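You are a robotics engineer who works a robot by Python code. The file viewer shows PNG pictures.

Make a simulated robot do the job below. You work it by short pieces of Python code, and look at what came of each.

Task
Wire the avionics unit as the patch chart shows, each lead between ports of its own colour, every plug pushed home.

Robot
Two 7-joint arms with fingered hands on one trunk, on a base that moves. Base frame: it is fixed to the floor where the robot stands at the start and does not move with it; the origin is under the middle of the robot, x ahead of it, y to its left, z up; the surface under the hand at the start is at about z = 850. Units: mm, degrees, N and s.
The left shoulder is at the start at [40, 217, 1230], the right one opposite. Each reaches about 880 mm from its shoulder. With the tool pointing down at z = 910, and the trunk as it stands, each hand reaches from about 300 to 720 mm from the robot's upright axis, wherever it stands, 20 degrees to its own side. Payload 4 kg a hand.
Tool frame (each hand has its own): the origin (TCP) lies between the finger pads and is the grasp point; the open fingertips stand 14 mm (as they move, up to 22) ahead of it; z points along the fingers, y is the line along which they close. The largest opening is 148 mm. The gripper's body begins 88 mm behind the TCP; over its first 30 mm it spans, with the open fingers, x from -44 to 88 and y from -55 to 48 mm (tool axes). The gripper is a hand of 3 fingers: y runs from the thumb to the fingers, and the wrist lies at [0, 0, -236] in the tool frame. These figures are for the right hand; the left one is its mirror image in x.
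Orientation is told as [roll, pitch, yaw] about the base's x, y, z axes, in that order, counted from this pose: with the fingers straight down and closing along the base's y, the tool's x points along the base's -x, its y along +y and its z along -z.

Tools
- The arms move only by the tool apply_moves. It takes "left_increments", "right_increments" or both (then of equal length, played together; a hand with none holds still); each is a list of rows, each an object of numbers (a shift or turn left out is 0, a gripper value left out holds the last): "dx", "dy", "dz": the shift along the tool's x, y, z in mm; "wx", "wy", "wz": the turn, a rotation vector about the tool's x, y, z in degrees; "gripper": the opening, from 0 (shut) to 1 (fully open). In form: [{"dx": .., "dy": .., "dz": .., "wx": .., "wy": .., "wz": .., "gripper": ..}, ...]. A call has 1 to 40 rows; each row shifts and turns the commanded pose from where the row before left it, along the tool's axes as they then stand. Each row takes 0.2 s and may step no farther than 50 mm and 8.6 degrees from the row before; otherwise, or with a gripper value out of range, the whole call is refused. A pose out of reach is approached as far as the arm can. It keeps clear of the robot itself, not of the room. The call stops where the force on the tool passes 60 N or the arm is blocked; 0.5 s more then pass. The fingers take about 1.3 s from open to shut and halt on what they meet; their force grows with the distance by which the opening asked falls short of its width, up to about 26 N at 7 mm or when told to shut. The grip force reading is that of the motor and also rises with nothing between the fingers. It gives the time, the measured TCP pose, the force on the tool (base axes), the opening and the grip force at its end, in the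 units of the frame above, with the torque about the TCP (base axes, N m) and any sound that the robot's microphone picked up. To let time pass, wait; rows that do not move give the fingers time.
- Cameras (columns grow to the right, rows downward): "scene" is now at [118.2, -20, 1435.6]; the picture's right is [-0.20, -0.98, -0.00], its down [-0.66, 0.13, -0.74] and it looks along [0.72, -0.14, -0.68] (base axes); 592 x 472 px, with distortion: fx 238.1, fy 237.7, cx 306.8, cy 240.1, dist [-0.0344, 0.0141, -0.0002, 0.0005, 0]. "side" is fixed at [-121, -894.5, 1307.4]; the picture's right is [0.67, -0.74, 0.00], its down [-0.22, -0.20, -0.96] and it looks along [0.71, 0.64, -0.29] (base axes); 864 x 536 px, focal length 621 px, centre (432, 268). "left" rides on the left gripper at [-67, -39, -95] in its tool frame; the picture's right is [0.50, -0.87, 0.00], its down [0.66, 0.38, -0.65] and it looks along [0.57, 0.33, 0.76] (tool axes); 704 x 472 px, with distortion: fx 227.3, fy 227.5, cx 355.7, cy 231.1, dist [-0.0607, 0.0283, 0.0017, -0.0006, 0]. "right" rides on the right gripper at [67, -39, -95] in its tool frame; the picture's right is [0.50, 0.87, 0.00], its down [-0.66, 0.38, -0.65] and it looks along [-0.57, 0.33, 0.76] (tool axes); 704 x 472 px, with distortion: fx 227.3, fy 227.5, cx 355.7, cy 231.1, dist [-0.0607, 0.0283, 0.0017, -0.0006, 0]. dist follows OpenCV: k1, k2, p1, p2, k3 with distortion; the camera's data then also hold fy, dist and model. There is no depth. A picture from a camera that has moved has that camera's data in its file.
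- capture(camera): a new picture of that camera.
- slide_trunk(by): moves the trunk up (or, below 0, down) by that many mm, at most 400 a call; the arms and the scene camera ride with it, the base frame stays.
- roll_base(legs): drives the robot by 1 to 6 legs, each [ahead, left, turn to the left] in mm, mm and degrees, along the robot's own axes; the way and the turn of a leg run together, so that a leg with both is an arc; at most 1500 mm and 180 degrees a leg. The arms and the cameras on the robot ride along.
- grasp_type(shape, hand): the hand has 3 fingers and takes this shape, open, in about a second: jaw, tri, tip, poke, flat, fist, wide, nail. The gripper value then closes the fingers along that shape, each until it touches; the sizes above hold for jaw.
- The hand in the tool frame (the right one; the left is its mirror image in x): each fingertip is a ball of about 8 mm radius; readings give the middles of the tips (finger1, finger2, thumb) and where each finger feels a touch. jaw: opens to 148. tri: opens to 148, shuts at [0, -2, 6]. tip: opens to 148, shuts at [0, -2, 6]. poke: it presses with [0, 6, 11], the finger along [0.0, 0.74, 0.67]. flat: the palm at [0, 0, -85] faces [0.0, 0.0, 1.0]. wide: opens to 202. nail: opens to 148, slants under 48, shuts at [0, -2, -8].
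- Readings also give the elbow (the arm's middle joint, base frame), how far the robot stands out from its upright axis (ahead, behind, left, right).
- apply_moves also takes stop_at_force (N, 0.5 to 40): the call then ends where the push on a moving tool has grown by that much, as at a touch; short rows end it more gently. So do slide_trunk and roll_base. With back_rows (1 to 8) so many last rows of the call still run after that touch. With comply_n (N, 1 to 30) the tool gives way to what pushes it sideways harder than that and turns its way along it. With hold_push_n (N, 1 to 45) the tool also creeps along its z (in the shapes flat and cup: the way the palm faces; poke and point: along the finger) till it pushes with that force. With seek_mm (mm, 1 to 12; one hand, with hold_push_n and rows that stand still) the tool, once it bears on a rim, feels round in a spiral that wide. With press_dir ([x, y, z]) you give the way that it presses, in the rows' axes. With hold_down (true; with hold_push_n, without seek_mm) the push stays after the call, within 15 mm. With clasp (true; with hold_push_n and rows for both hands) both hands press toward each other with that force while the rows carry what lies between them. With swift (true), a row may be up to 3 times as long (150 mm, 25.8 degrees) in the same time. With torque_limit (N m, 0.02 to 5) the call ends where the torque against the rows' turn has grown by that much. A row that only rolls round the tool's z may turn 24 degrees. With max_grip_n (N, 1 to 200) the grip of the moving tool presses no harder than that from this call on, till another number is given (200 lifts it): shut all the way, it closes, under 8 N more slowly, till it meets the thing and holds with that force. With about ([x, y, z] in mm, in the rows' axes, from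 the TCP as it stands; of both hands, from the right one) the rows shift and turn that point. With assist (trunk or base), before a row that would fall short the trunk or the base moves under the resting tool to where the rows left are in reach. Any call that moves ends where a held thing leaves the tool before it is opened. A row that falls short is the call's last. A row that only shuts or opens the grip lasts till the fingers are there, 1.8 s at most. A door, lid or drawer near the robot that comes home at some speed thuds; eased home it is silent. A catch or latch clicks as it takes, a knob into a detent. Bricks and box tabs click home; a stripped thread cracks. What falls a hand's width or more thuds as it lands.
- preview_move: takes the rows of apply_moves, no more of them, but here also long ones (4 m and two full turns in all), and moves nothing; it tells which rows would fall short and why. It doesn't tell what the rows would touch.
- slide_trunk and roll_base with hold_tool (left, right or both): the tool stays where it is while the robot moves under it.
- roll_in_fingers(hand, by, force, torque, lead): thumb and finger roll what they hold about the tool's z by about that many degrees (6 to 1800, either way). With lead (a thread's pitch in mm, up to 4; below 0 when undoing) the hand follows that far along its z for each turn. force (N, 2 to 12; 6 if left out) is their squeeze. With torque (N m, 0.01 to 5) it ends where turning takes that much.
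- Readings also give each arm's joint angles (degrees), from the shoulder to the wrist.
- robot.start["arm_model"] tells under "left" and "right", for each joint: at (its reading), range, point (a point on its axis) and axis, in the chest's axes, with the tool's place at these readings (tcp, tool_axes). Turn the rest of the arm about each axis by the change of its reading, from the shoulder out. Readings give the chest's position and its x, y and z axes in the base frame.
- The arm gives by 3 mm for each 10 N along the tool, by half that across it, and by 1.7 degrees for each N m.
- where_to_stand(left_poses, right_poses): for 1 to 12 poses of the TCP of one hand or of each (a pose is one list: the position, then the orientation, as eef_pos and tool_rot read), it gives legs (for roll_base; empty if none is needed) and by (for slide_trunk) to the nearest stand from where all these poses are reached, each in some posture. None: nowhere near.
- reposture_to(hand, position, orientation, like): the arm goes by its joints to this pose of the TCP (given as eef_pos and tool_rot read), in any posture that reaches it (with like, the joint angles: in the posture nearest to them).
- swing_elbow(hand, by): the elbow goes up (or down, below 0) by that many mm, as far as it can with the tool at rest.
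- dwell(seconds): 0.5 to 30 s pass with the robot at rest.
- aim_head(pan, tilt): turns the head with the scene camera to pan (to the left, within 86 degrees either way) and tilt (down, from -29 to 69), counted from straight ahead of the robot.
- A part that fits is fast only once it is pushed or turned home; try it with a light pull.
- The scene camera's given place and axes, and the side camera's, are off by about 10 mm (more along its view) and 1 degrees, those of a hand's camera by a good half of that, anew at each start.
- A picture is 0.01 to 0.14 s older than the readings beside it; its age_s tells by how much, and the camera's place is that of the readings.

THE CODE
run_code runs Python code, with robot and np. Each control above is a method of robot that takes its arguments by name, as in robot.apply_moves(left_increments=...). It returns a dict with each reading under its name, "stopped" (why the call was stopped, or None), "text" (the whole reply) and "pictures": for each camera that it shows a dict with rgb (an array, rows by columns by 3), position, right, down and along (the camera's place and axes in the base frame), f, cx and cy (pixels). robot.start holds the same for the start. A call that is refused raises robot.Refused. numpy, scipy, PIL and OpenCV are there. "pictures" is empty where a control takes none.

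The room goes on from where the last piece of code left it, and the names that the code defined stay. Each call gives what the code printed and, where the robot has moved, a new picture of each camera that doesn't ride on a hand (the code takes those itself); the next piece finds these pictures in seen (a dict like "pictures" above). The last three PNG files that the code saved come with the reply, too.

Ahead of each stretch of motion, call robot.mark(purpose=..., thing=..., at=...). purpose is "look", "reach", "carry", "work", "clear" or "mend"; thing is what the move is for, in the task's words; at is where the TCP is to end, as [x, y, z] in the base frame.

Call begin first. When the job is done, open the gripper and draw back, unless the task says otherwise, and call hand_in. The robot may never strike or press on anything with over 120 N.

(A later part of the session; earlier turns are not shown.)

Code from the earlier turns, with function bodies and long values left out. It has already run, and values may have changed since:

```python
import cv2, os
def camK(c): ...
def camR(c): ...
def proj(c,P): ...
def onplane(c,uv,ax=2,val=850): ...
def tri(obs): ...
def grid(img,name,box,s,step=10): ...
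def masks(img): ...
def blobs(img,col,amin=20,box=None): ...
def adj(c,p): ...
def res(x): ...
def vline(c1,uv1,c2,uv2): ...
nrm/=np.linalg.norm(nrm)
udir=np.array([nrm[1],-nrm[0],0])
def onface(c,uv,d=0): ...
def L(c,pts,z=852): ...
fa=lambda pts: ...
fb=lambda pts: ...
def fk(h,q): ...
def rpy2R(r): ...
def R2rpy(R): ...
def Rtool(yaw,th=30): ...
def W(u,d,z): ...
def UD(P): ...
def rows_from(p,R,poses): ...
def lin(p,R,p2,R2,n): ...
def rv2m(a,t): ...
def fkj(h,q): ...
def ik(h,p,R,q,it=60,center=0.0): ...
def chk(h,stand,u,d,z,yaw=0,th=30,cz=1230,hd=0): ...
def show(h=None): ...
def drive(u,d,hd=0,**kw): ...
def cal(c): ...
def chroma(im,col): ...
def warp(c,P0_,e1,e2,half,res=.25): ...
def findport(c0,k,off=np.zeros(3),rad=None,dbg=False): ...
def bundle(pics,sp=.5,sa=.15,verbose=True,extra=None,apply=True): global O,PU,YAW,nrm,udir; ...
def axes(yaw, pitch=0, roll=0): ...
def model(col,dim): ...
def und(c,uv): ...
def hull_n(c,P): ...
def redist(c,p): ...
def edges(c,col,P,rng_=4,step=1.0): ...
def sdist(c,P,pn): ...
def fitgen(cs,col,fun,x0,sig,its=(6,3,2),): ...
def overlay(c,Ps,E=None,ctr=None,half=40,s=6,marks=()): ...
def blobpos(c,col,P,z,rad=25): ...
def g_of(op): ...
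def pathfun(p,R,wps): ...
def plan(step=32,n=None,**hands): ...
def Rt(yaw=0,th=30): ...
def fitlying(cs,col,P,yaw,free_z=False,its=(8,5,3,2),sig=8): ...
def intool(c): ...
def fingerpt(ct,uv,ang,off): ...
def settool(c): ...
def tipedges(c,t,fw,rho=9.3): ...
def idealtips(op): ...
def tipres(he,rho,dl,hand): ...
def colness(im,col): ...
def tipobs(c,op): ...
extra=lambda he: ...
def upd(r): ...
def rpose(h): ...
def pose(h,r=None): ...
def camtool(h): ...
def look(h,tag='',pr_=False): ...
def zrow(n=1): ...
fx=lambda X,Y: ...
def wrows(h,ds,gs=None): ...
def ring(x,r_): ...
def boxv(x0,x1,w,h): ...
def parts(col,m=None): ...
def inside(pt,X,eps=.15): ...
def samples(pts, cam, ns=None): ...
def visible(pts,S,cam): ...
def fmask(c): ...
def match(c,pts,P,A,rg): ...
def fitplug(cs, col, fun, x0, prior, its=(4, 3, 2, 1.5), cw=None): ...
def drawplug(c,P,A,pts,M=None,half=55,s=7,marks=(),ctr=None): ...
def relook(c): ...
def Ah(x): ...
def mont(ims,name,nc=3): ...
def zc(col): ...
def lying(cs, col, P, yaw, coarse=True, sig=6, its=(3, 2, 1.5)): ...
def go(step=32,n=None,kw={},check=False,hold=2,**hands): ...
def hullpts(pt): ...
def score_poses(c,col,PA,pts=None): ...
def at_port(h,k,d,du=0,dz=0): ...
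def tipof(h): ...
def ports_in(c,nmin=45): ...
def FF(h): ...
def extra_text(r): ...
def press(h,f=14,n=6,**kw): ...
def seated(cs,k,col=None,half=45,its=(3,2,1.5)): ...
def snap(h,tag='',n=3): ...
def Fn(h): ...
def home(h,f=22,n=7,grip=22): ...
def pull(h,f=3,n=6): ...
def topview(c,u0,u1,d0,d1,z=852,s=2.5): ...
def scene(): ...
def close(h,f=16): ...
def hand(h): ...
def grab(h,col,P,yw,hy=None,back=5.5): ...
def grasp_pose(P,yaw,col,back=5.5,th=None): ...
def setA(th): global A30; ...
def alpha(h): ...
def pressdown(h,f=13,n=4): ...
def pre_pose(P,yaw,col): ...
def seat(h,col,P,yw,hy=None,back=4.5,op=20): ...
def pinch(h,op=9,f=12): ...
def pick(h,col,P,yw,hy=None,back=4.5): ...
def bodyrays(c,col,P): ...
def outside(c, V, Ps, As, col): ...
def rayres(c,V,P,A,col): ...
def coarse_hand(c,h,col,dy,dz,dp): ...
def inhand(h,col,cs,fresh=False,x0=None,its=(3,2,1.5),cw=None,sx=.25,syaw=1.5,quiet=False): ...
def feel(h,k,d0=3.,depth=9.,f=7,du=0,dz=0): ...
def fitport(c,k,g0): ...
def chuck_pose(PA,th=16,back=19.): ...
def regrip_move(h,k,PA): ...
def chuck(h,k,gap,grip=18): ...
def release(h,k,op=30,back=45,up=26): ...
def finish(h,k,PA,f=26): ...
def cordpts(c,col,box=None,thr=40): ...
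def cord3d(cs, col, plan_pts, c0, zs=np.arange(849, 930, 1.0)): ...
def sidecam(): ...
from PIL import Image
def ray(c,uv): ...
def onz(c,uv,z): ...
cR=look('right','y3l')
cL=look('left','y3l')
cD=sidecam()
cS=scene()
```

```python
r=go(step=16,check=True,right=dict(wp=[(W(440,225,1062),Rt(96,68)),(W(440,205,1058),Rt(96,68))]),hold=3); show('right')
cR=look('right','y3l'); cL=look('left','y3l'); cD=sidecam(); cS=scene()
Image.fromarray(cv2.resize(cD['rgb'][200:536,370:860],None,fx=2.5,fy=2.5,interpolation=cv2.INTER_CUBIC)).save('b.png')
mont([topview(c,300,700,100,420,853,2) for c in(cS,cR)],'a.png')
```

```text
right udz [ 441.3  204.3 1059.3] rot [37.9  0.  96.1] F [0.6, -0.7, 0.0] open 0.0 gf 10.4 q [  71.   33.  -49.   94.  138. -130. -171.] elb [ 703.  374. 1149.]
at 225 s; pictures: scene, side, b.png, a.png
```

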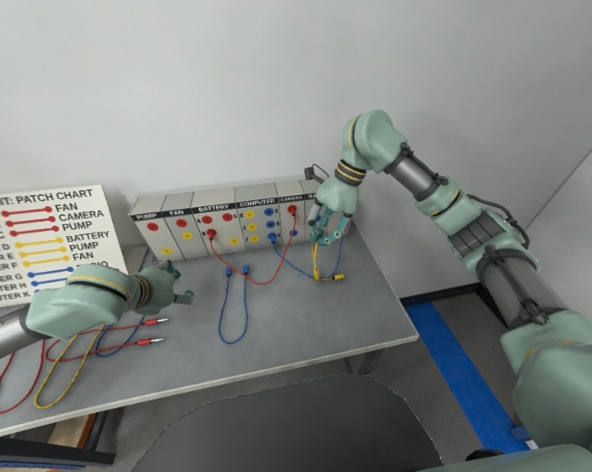

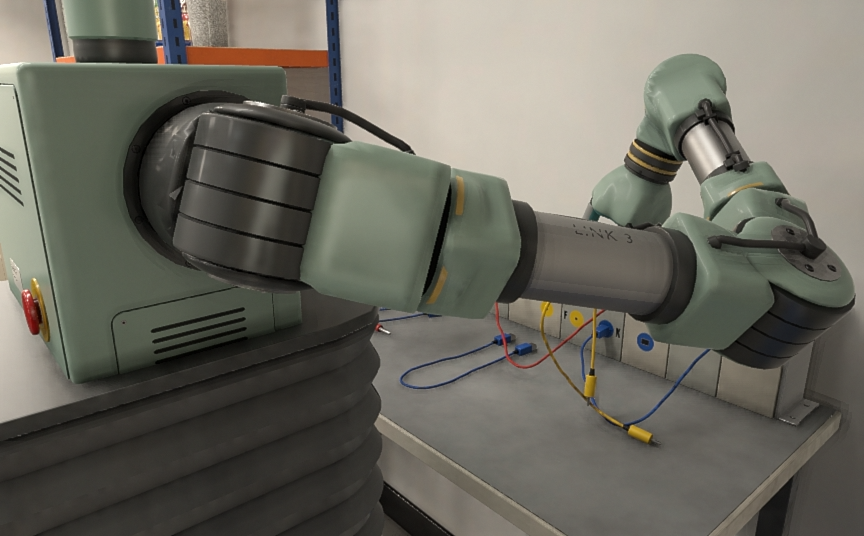

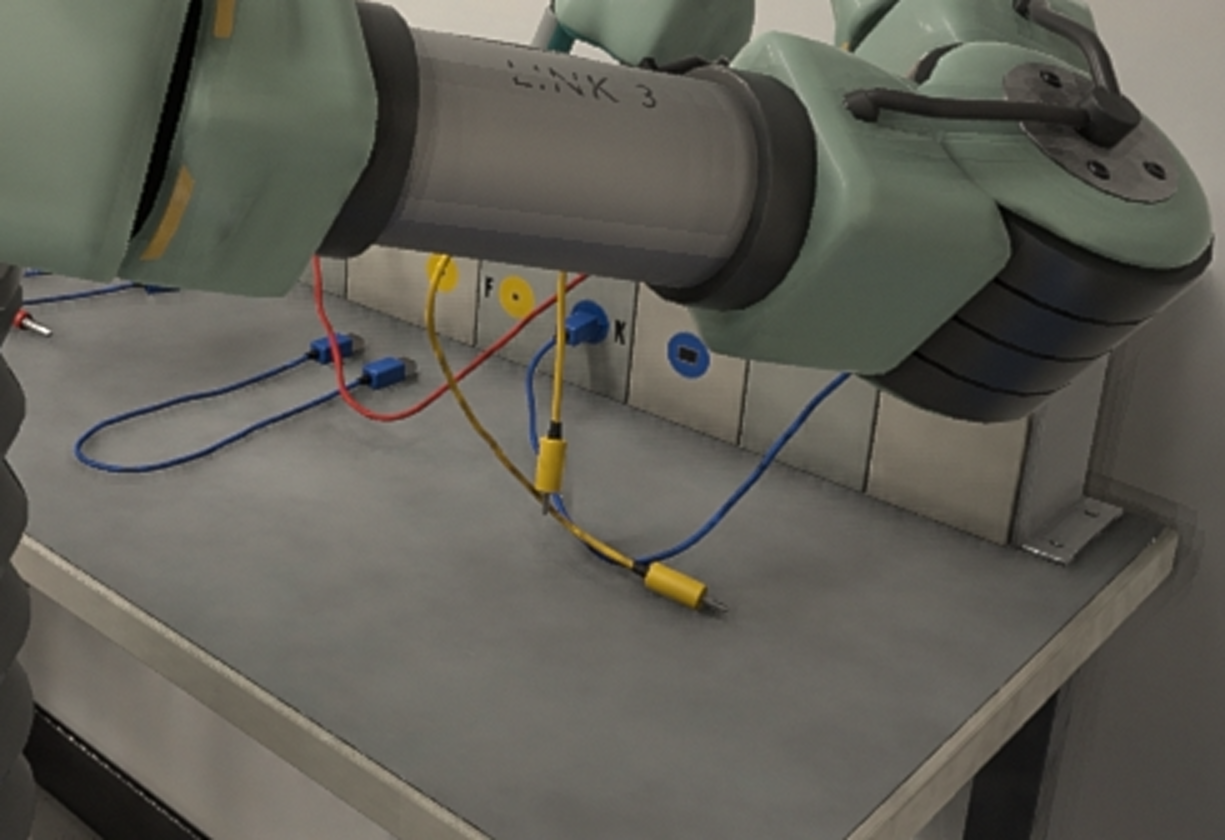

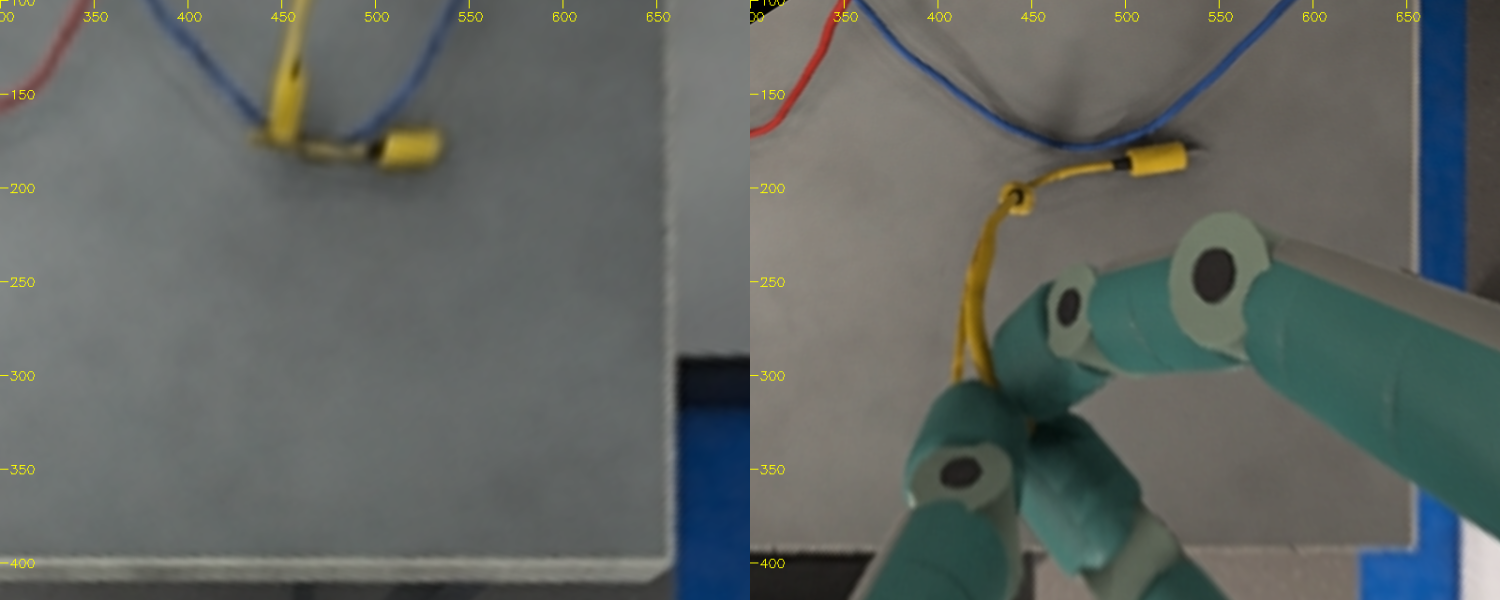

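```python
r=go(step=22,check=True,right=dict(wp=[(W(420,265,1064),Rt(62,68)),(W(355,335,1066),Rt(38,72))]),hold=3); show('right')
cR=look('right','y3l'); cD=sidecam(); cS=scene()
Image.fromarray(cv2.resize(cD['rgb'][200:536,370:860],None,fx=2.5,fy=2.5,interpolation=cv2.INTER_CUBIC)).save('b.png')
mont([topview(c,300,700,100,420,853,2) for c in(cS,cR)],'a.png')
```

```text
right udz [ 355.2  336.7 1065.5] rot [42.4  0.1 38. ] F [-0.3, 0.5, -0.1] open 0.0 gf 10.6 q [  90.   28.  -75.  134.  122. -116.  -75.] elb [ 668.  346. 1234.]
at 230 s; pictures: scene, side, b.png, a.png
```

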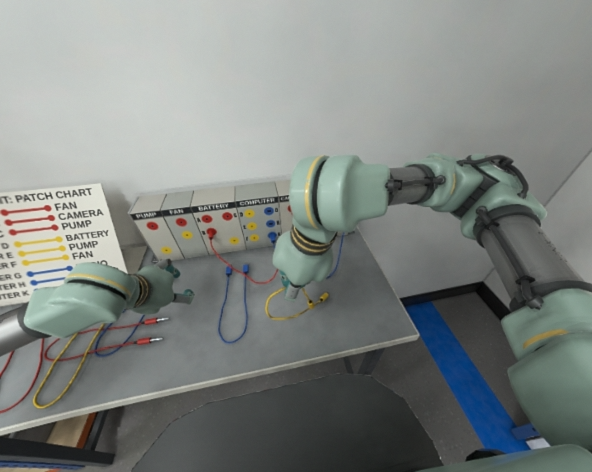

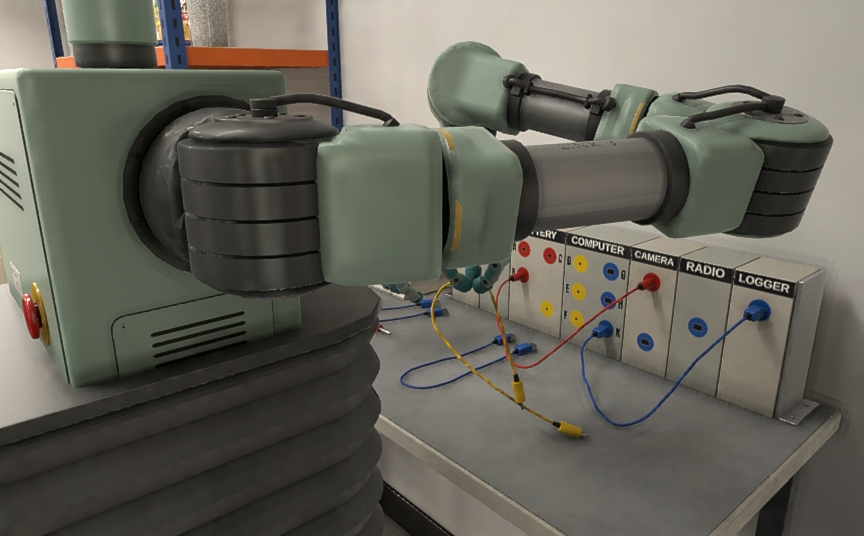

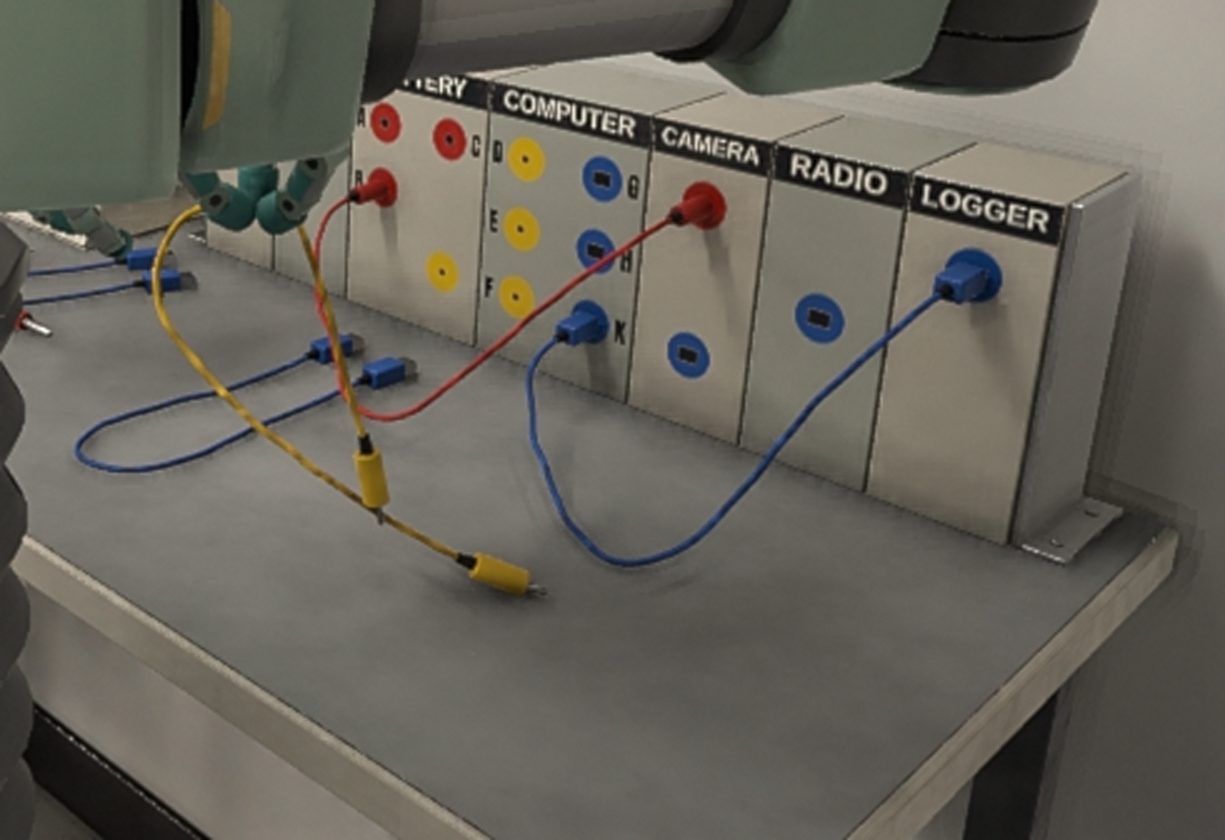

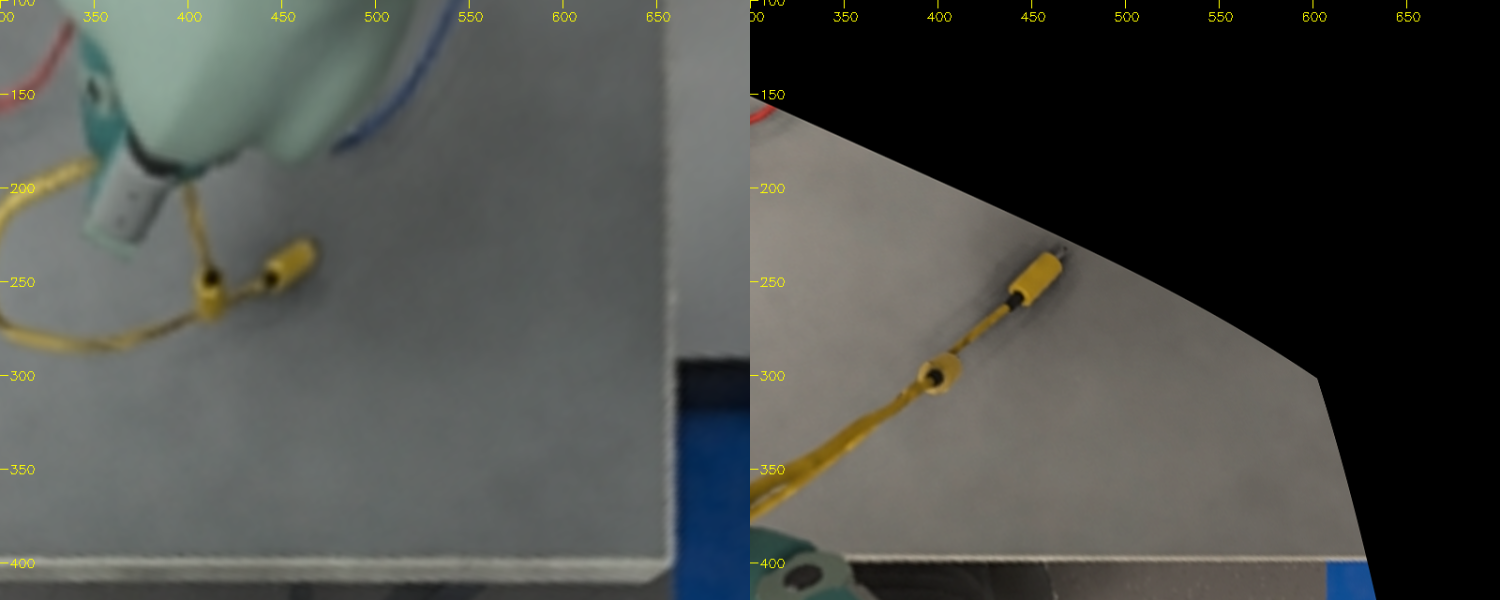

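```python
r=go(step=22,check=True,right=dict(wp=[(W(450,320,1050),Rt(30,68)),(W(525,255,1034),Rt(32,64)),(W(528,262,1016),Rt(36,66)),(W(520,310,985),Rt(44,70))]),hold=3); show('right')
cR=look('right','y3l'); cD=sidecam(); cS=scene()
Image.fromarray(cv2.resize(cD['rgb'][200:536,370:860],None,fx=2.5,fy=2.5,interpolation=cv2.INTER_CUBIC)).save('b.png')
mont([topview(c,300,700,100,420,853,2) for c in(cS,cR)],'a.png')
```

```text
right udz [519.1 310.4 985.4] rot [39.7  0.  43.6] F [0.1, -0.5, -0.6] open 0.0 gf 10.5 q [  62.   58.  -60.  135.  107. -104. -120.] elb [ 823.  489. 1144.]
at 236 s; pictures: scene, side, b.png, a.png
```

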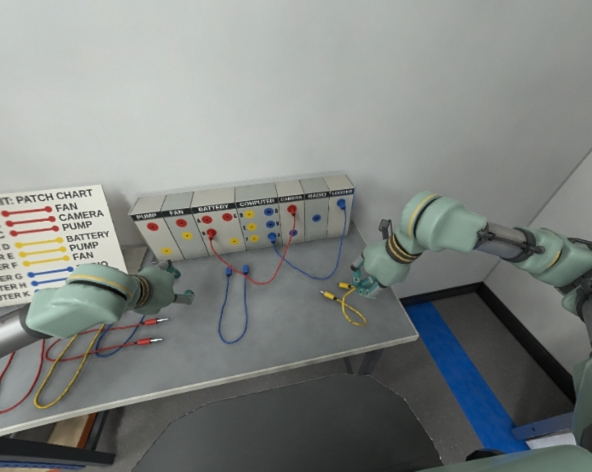

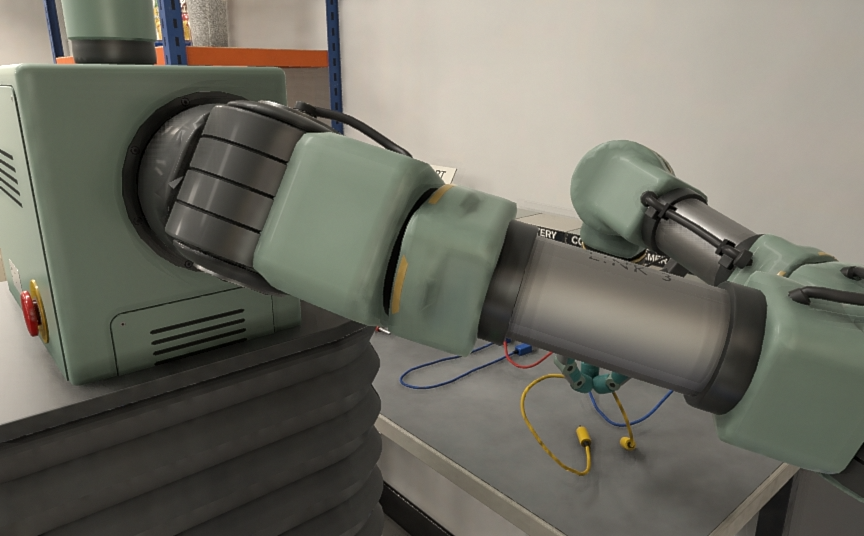

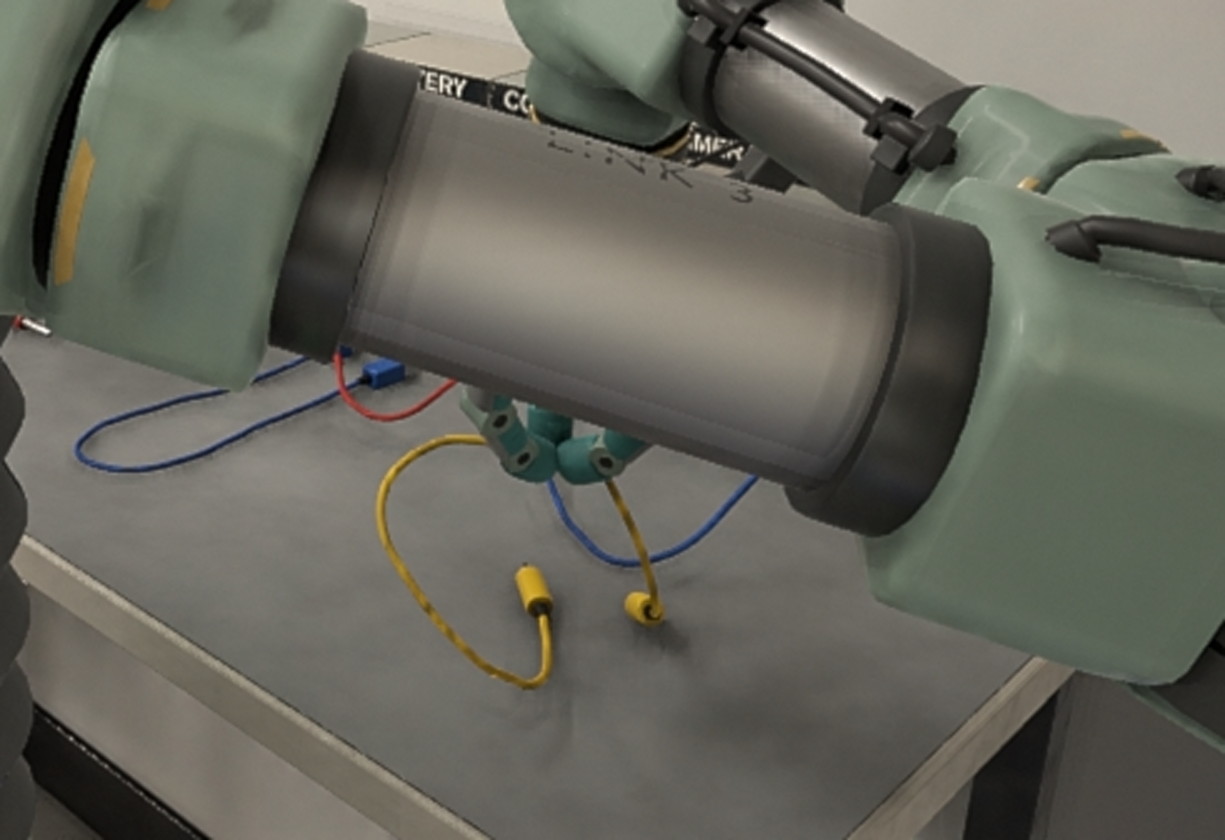

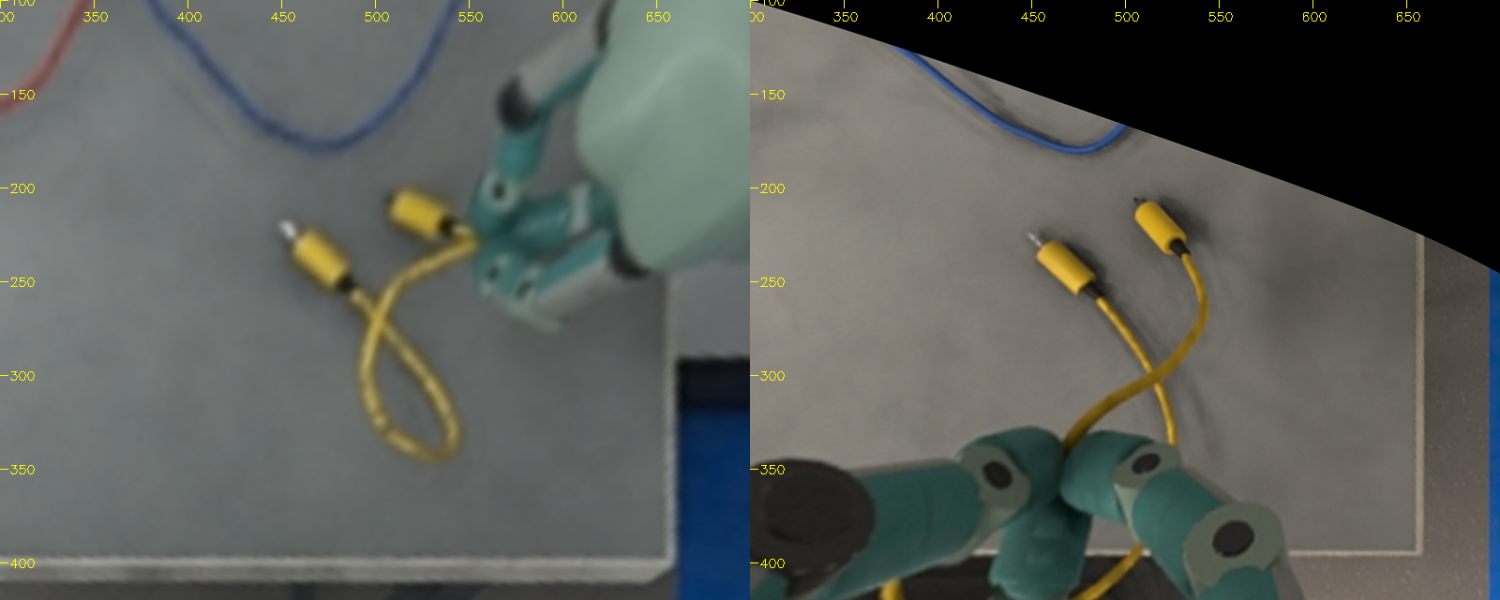

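```python
r=go(step=18,check=True,right=dict(wp=[(W(545,342,940),Rt(35,76)),(W(548,358,895),Rt(28,82))]),hold=3); show('right')
cR=look('right','y3l'); cD=sidecam(); cS=scene()
Image.fromarray(cv2.resize(cD['rgb'][200:536,370:860],None,fx=2.5,fy=2.5,interpolation=cv2.INTER_CUBIC)).save('b.png')
mont([topview(c,300,700,100,480,853,2) for c in(cS,cR)],'a.png')
```

```text
right udz [551.3 358.6 894.5] rot [52.3  0.  28.3] F [0.8, -0.3, 0.7] open 0.0 gf 9.2 q [  54.   58.  -68.  135.  100. -109. -102.] elb [ 823.  506. 1116.]
at 238 s; pictures: scene, side, b.png, a.png
```

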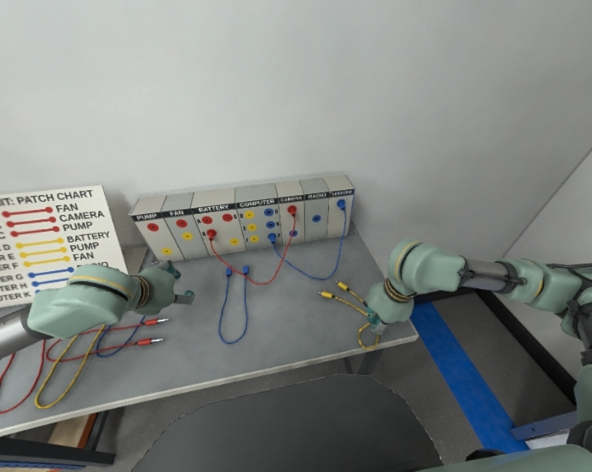

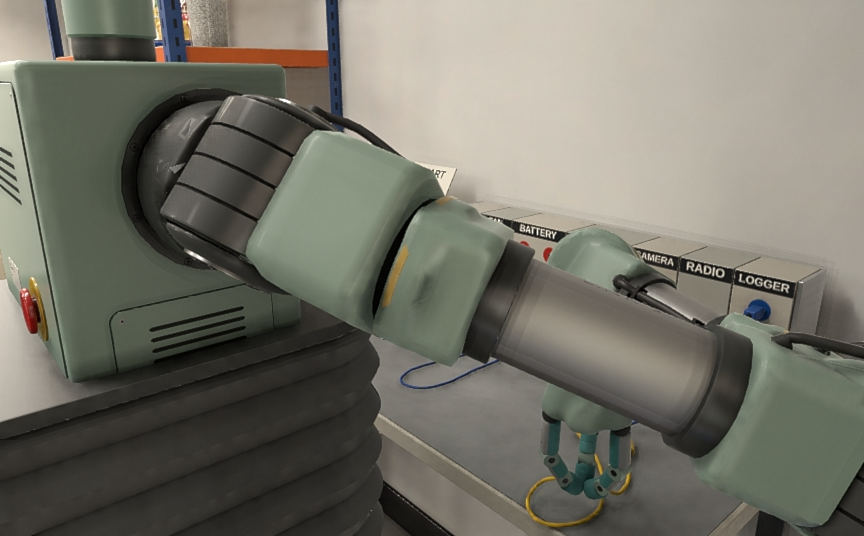

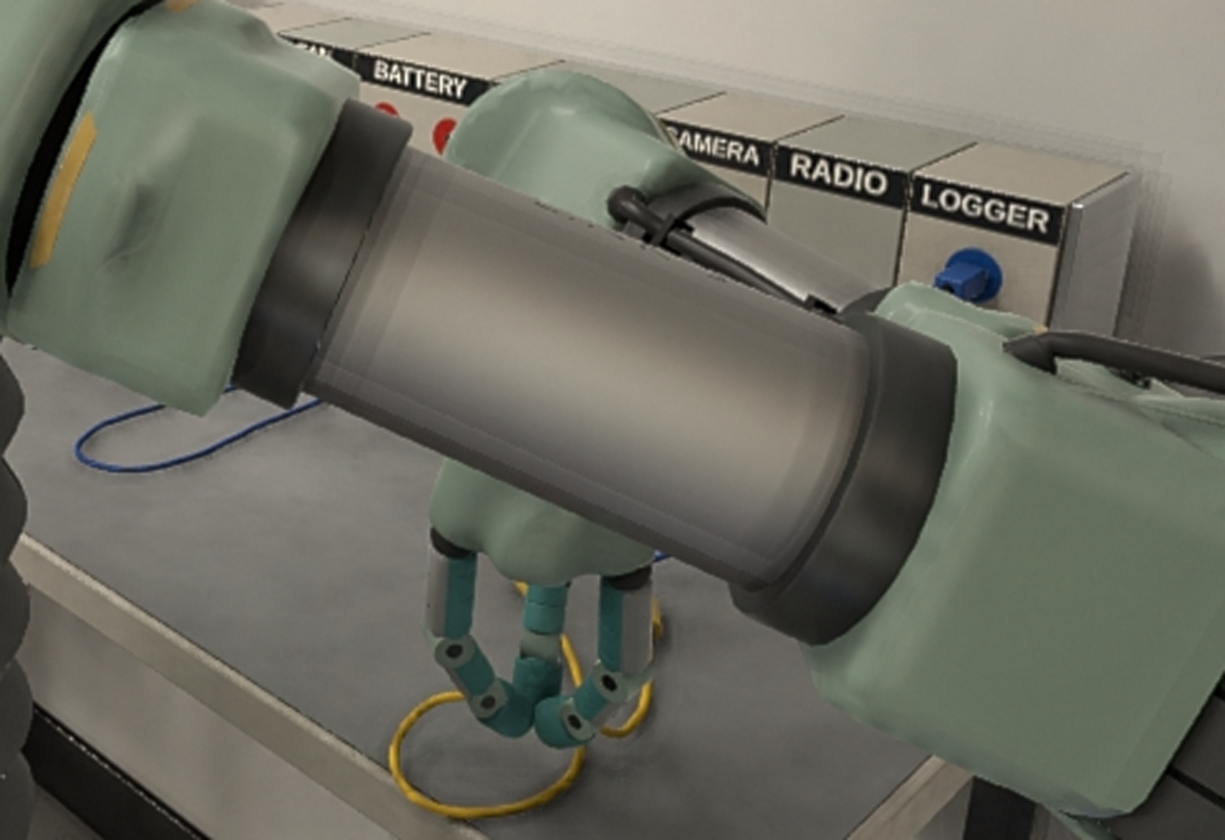

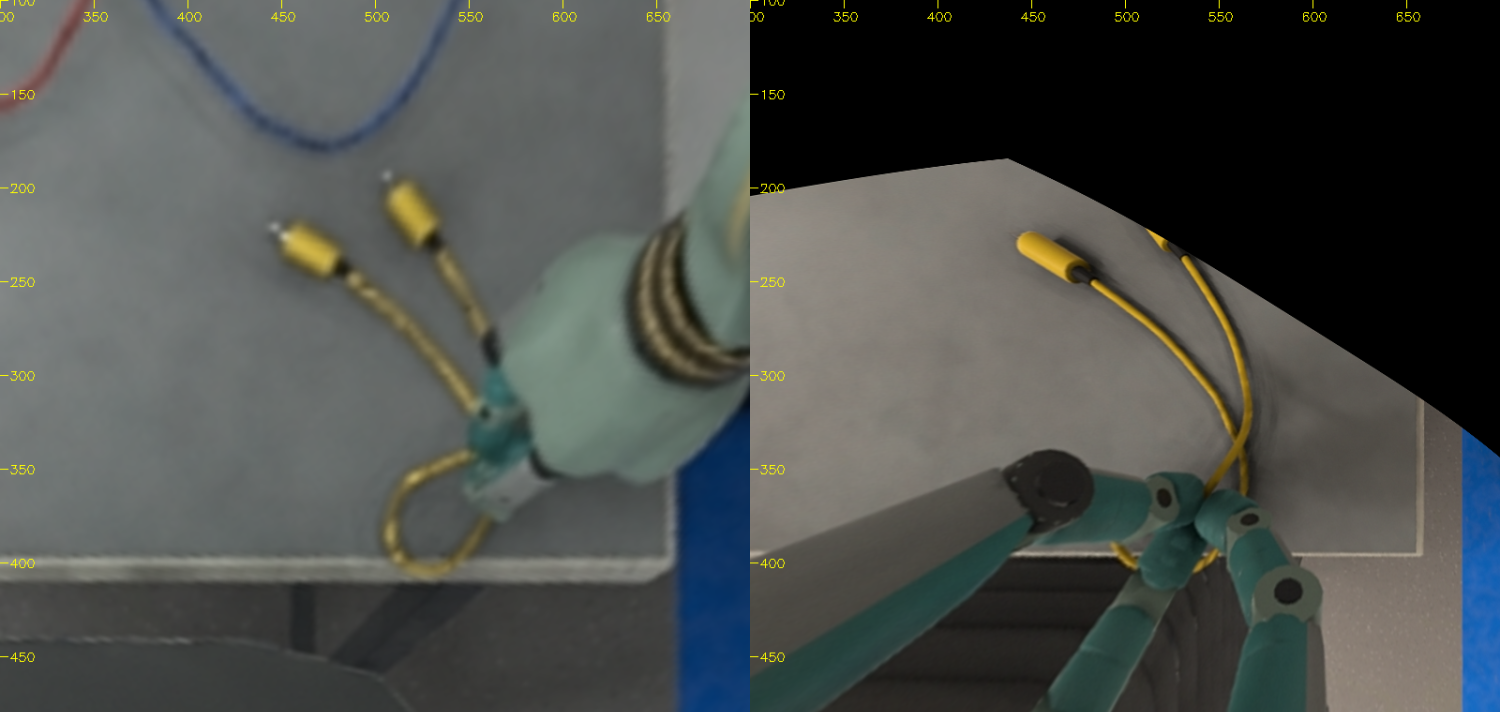

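```python
r=go(step=18,check=True,right=dict(wp=[(W(500,364,886),Rt(30,83)),(W(455,362,876),Rt(32,84))]),hold=3); show('right')
cR=look('right','y3l'); cD=sidecam(); cS=scene()
Image.fromarray(cv2.resize(cD['rgb'][200:536,370:860],None,fx=2.5,fy=2.5,interpolation=cv2.INTER_CUBIC)).save('b.png')
mont([topview(c,300,700,100,480,853,2) for c in(cS,cR)],'a.png')
```

```text
right udz [452.2 361.6 875.4] rot [54.   0.1 32. ] F [0.0, -0.5, -0.7] open 0.0 gf 10.1 q [  58.   41.  -78.  132.  100. -117.  -86.] elb [ 737.  425. 1085.]
at 241 s; pictures: scene, side, b.png, a.png
```

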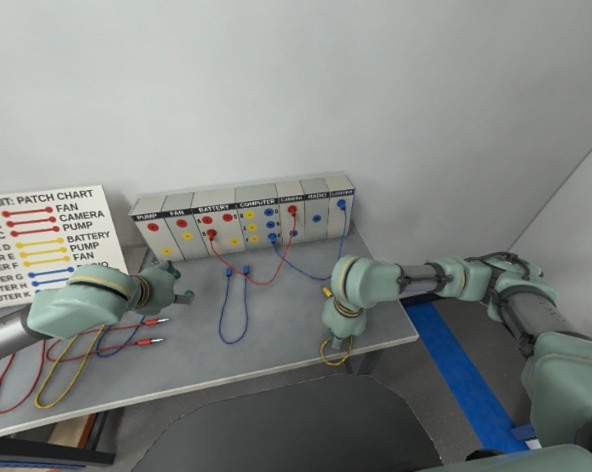

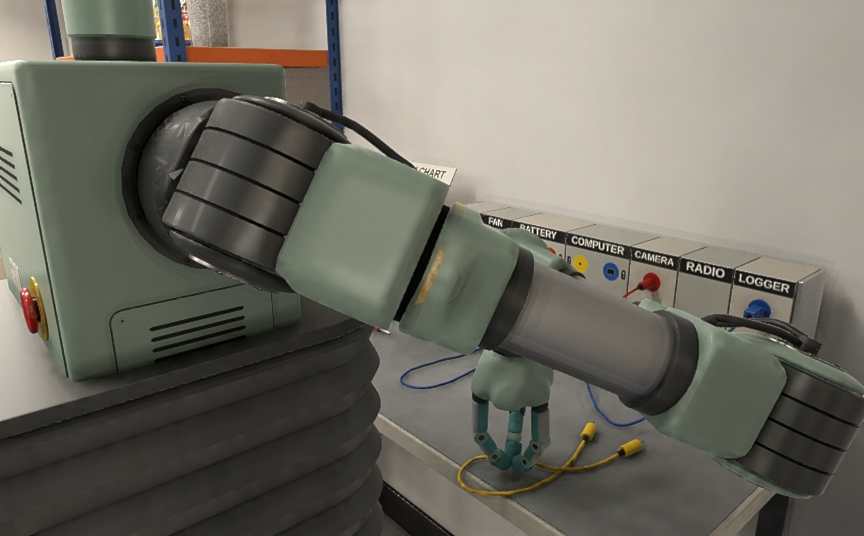

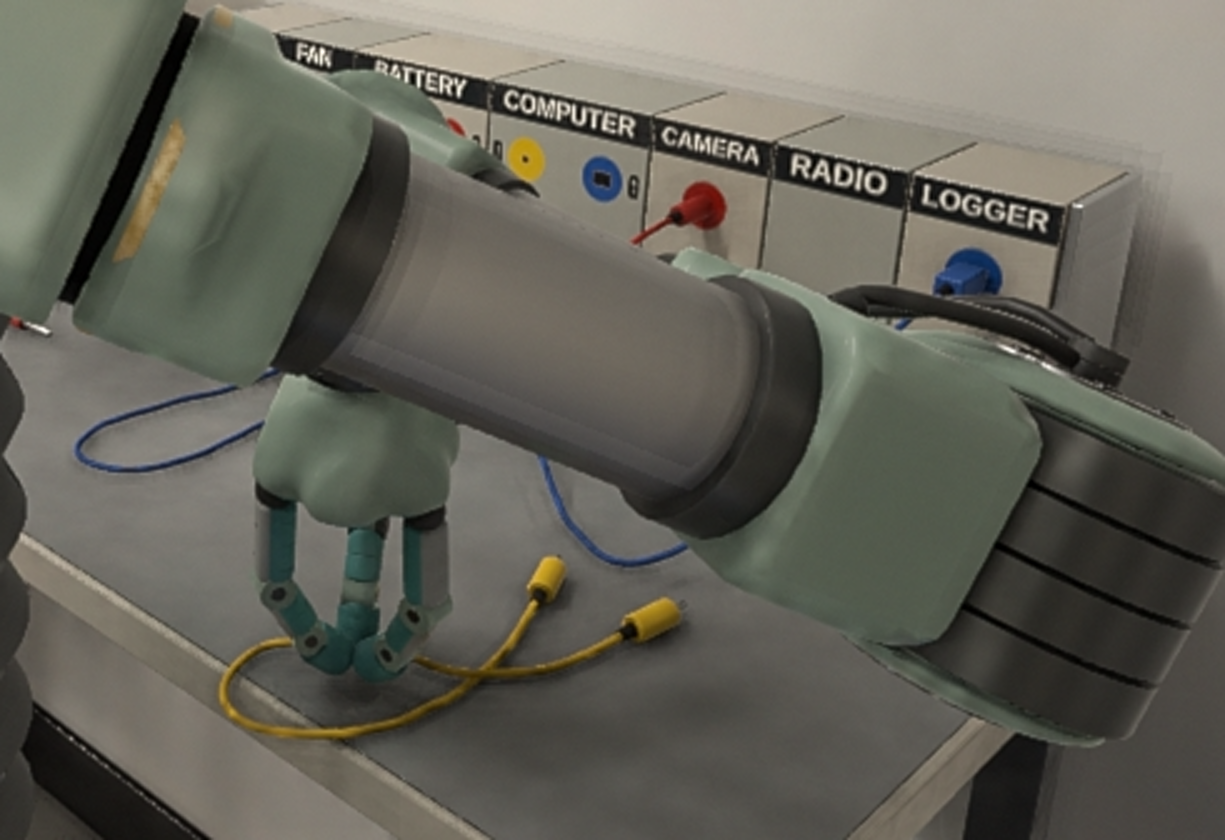

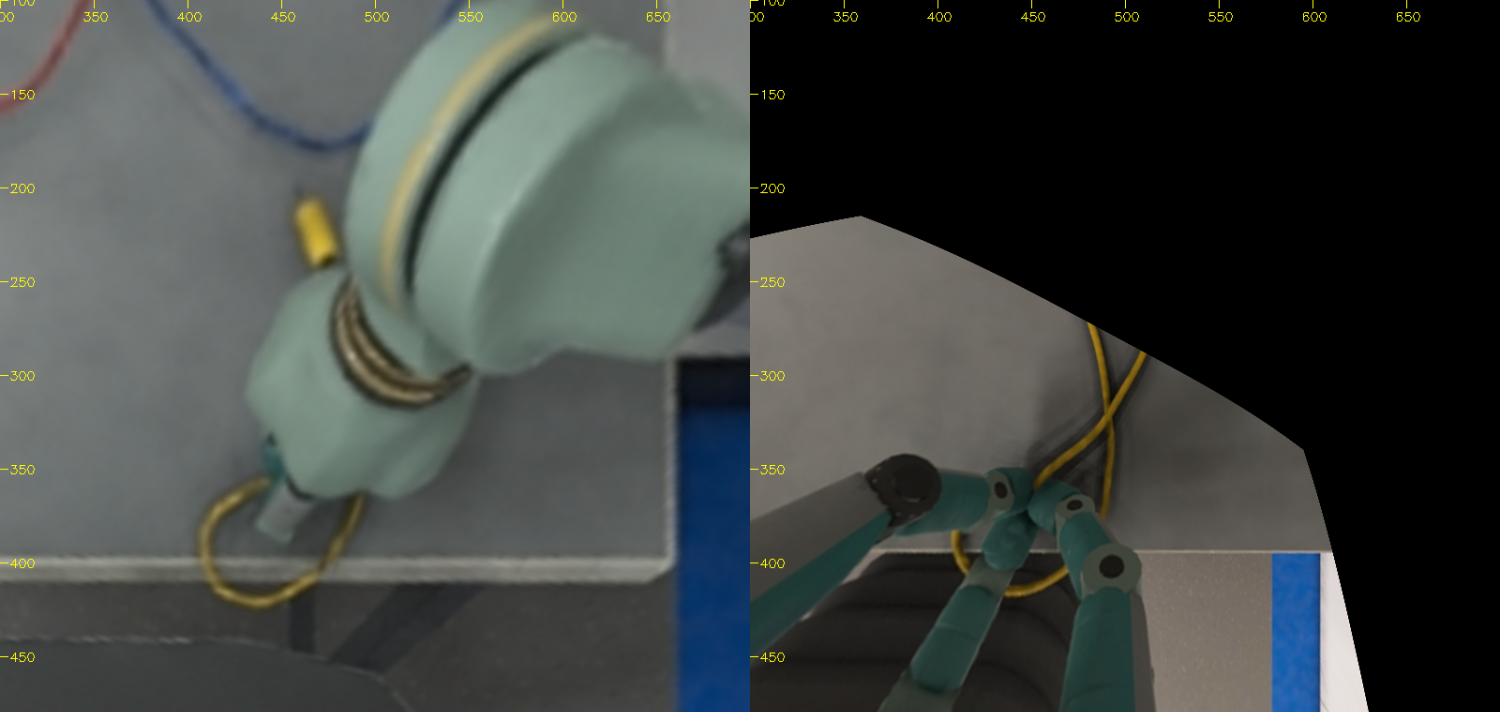

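```python
r=go(step=14,right=dict(wp=[(W(425,358,871),Rt(32,84))]),hold=0)
robot.mark(purpose='clear',thing='yellow lead',at=list(W(440,290,960)))
r=upd(robot.apply_moves(right_increments=[dict(gripper=g_of(26)),dict(dx=0.)],max_grip_n=16))
robot.mark(purpose='reach',thing='blue lead (its loop)',at=list(W(201,290,864)))
r=go(step=34,check=True,right=dict(wp=[(W(425,350,905),Rt(30,80)),(W(420,260,965),Rt(10,52))],op=34,when=(.4,1)),
     left=dict(wp=[(W(160,270,930),Rt(-3,70)),(W(201,284,885),Rt(0,78))],op=20)); show()
cR=look('right','b2'); cL=look('left','b2'); cS=scene()
mont([topview(c,100,620,50,440,853,1.5) for c in(cS,cR,cL)],'a.png',2)
```

```text
left udz [201.4 283.3 884. ] rot [47.8 -0.4  0.4] F [0.5, 0.6, -0.4] open 21.1 gf 0.1 q [  66.   31.  -83.  121.   96. -117.  -55.] elb [ -76.  380. 1099.]
right udz [422.9 260.  964.8] rot [22.2  0.  10.3] F [0.3, 0.3, 0.5] open 33.3 gf 0.0 q [  60.   37.  -74.  138.   77. -123.  -61.] elb [ 719.  410. 1084.]
at 246 s; pictures: scene, side, a.png
```

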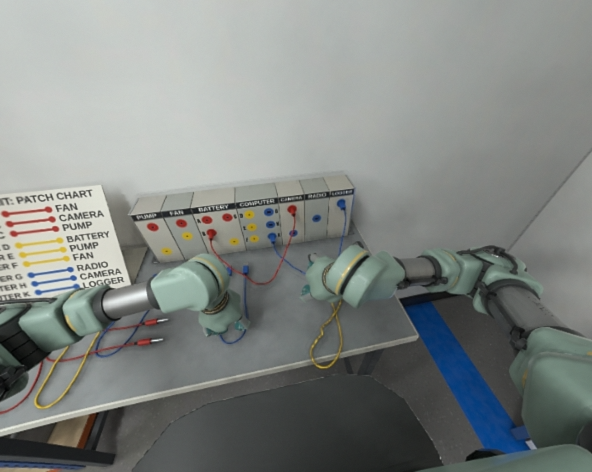

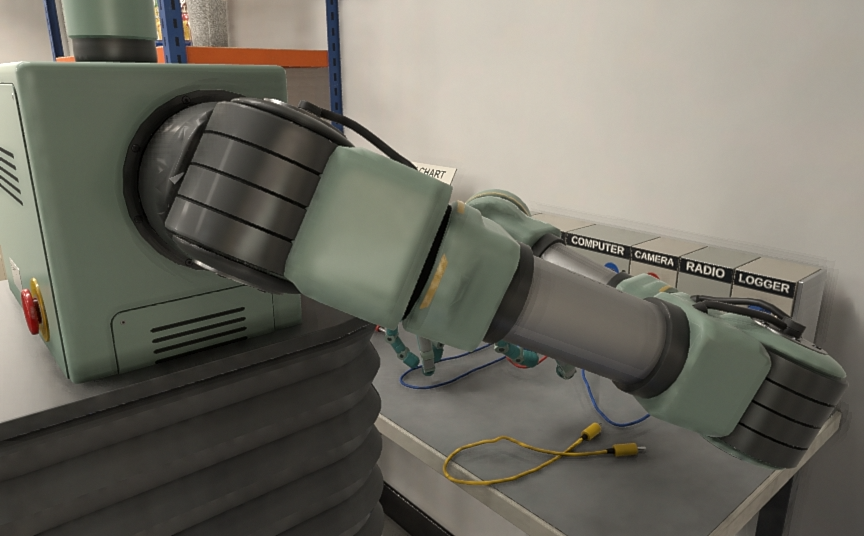

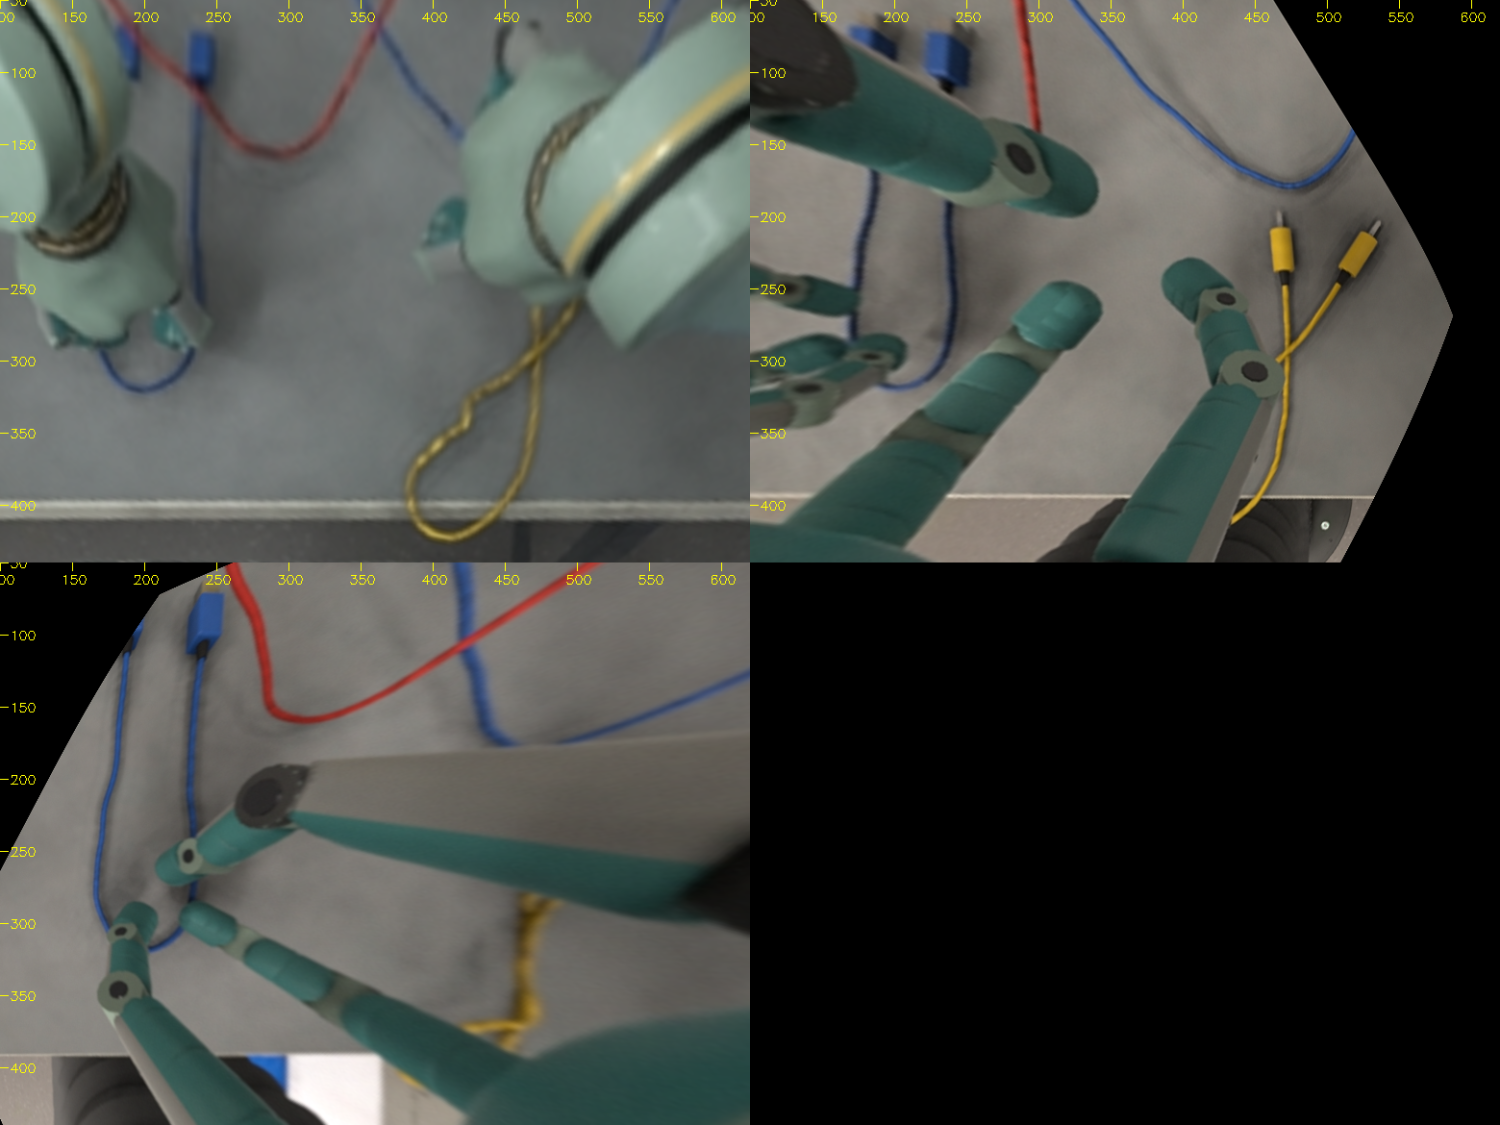

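```python
R=Rt(0,78)
r=go(step=10,left=dict(wp=[(W(201,283,866.8),R)])); show('left'); hand('left')
robot.mark(purpose='work',thing='blue lead, drawn out from under the red cord',at=list(W(199,380,867)))
p,_=pose('left')
r=go(step=14,check=True,left=dict(wp=[(p-nrm*98-udir*2,R)])); show('left'); hand('left')
cR=look('right','b2'); cL=look('left','b2'); cS=scene()
mont([topview(c,100,400,50,440,853,2) for c in(cS,cR,cL)],'a.png',3)
```

```text
left udz [197.7 284.1 868.1] rot [48.   0.1 -0.4] F [-1.0, -0.4, 0.3] open 21.1 gf 0.1 q [  63.   32.  -82.  120.   93. -115.  -58.] elb [ -74.  389. 1091.]
 tips [[-15.9, 9.3, 5.7], [15.6, 9.0, 5.7], [0.0, -18.8, 6.1]] touch None gf 0.1 F [-1.0, -0.4, 0.3] 
left udz [198.8 380.3 868.5] rot [48.1  0.2  0.3] F [2.1, 0.0, 3.5] open 20.0 gf 0.1 q [  64.   32.  -92.  138.   94. -122.  -34.] elb [ -79.  390. 1086.]
 tips [[-15.8, 8.5, 5.8], [14.8, 7.5, 6.1], [0.0, -18.8, 6.1]] touch None gf 0.1 F [2.1, 0.0, 3.5]
at 250 s; pictures: scene, side, a.png
```

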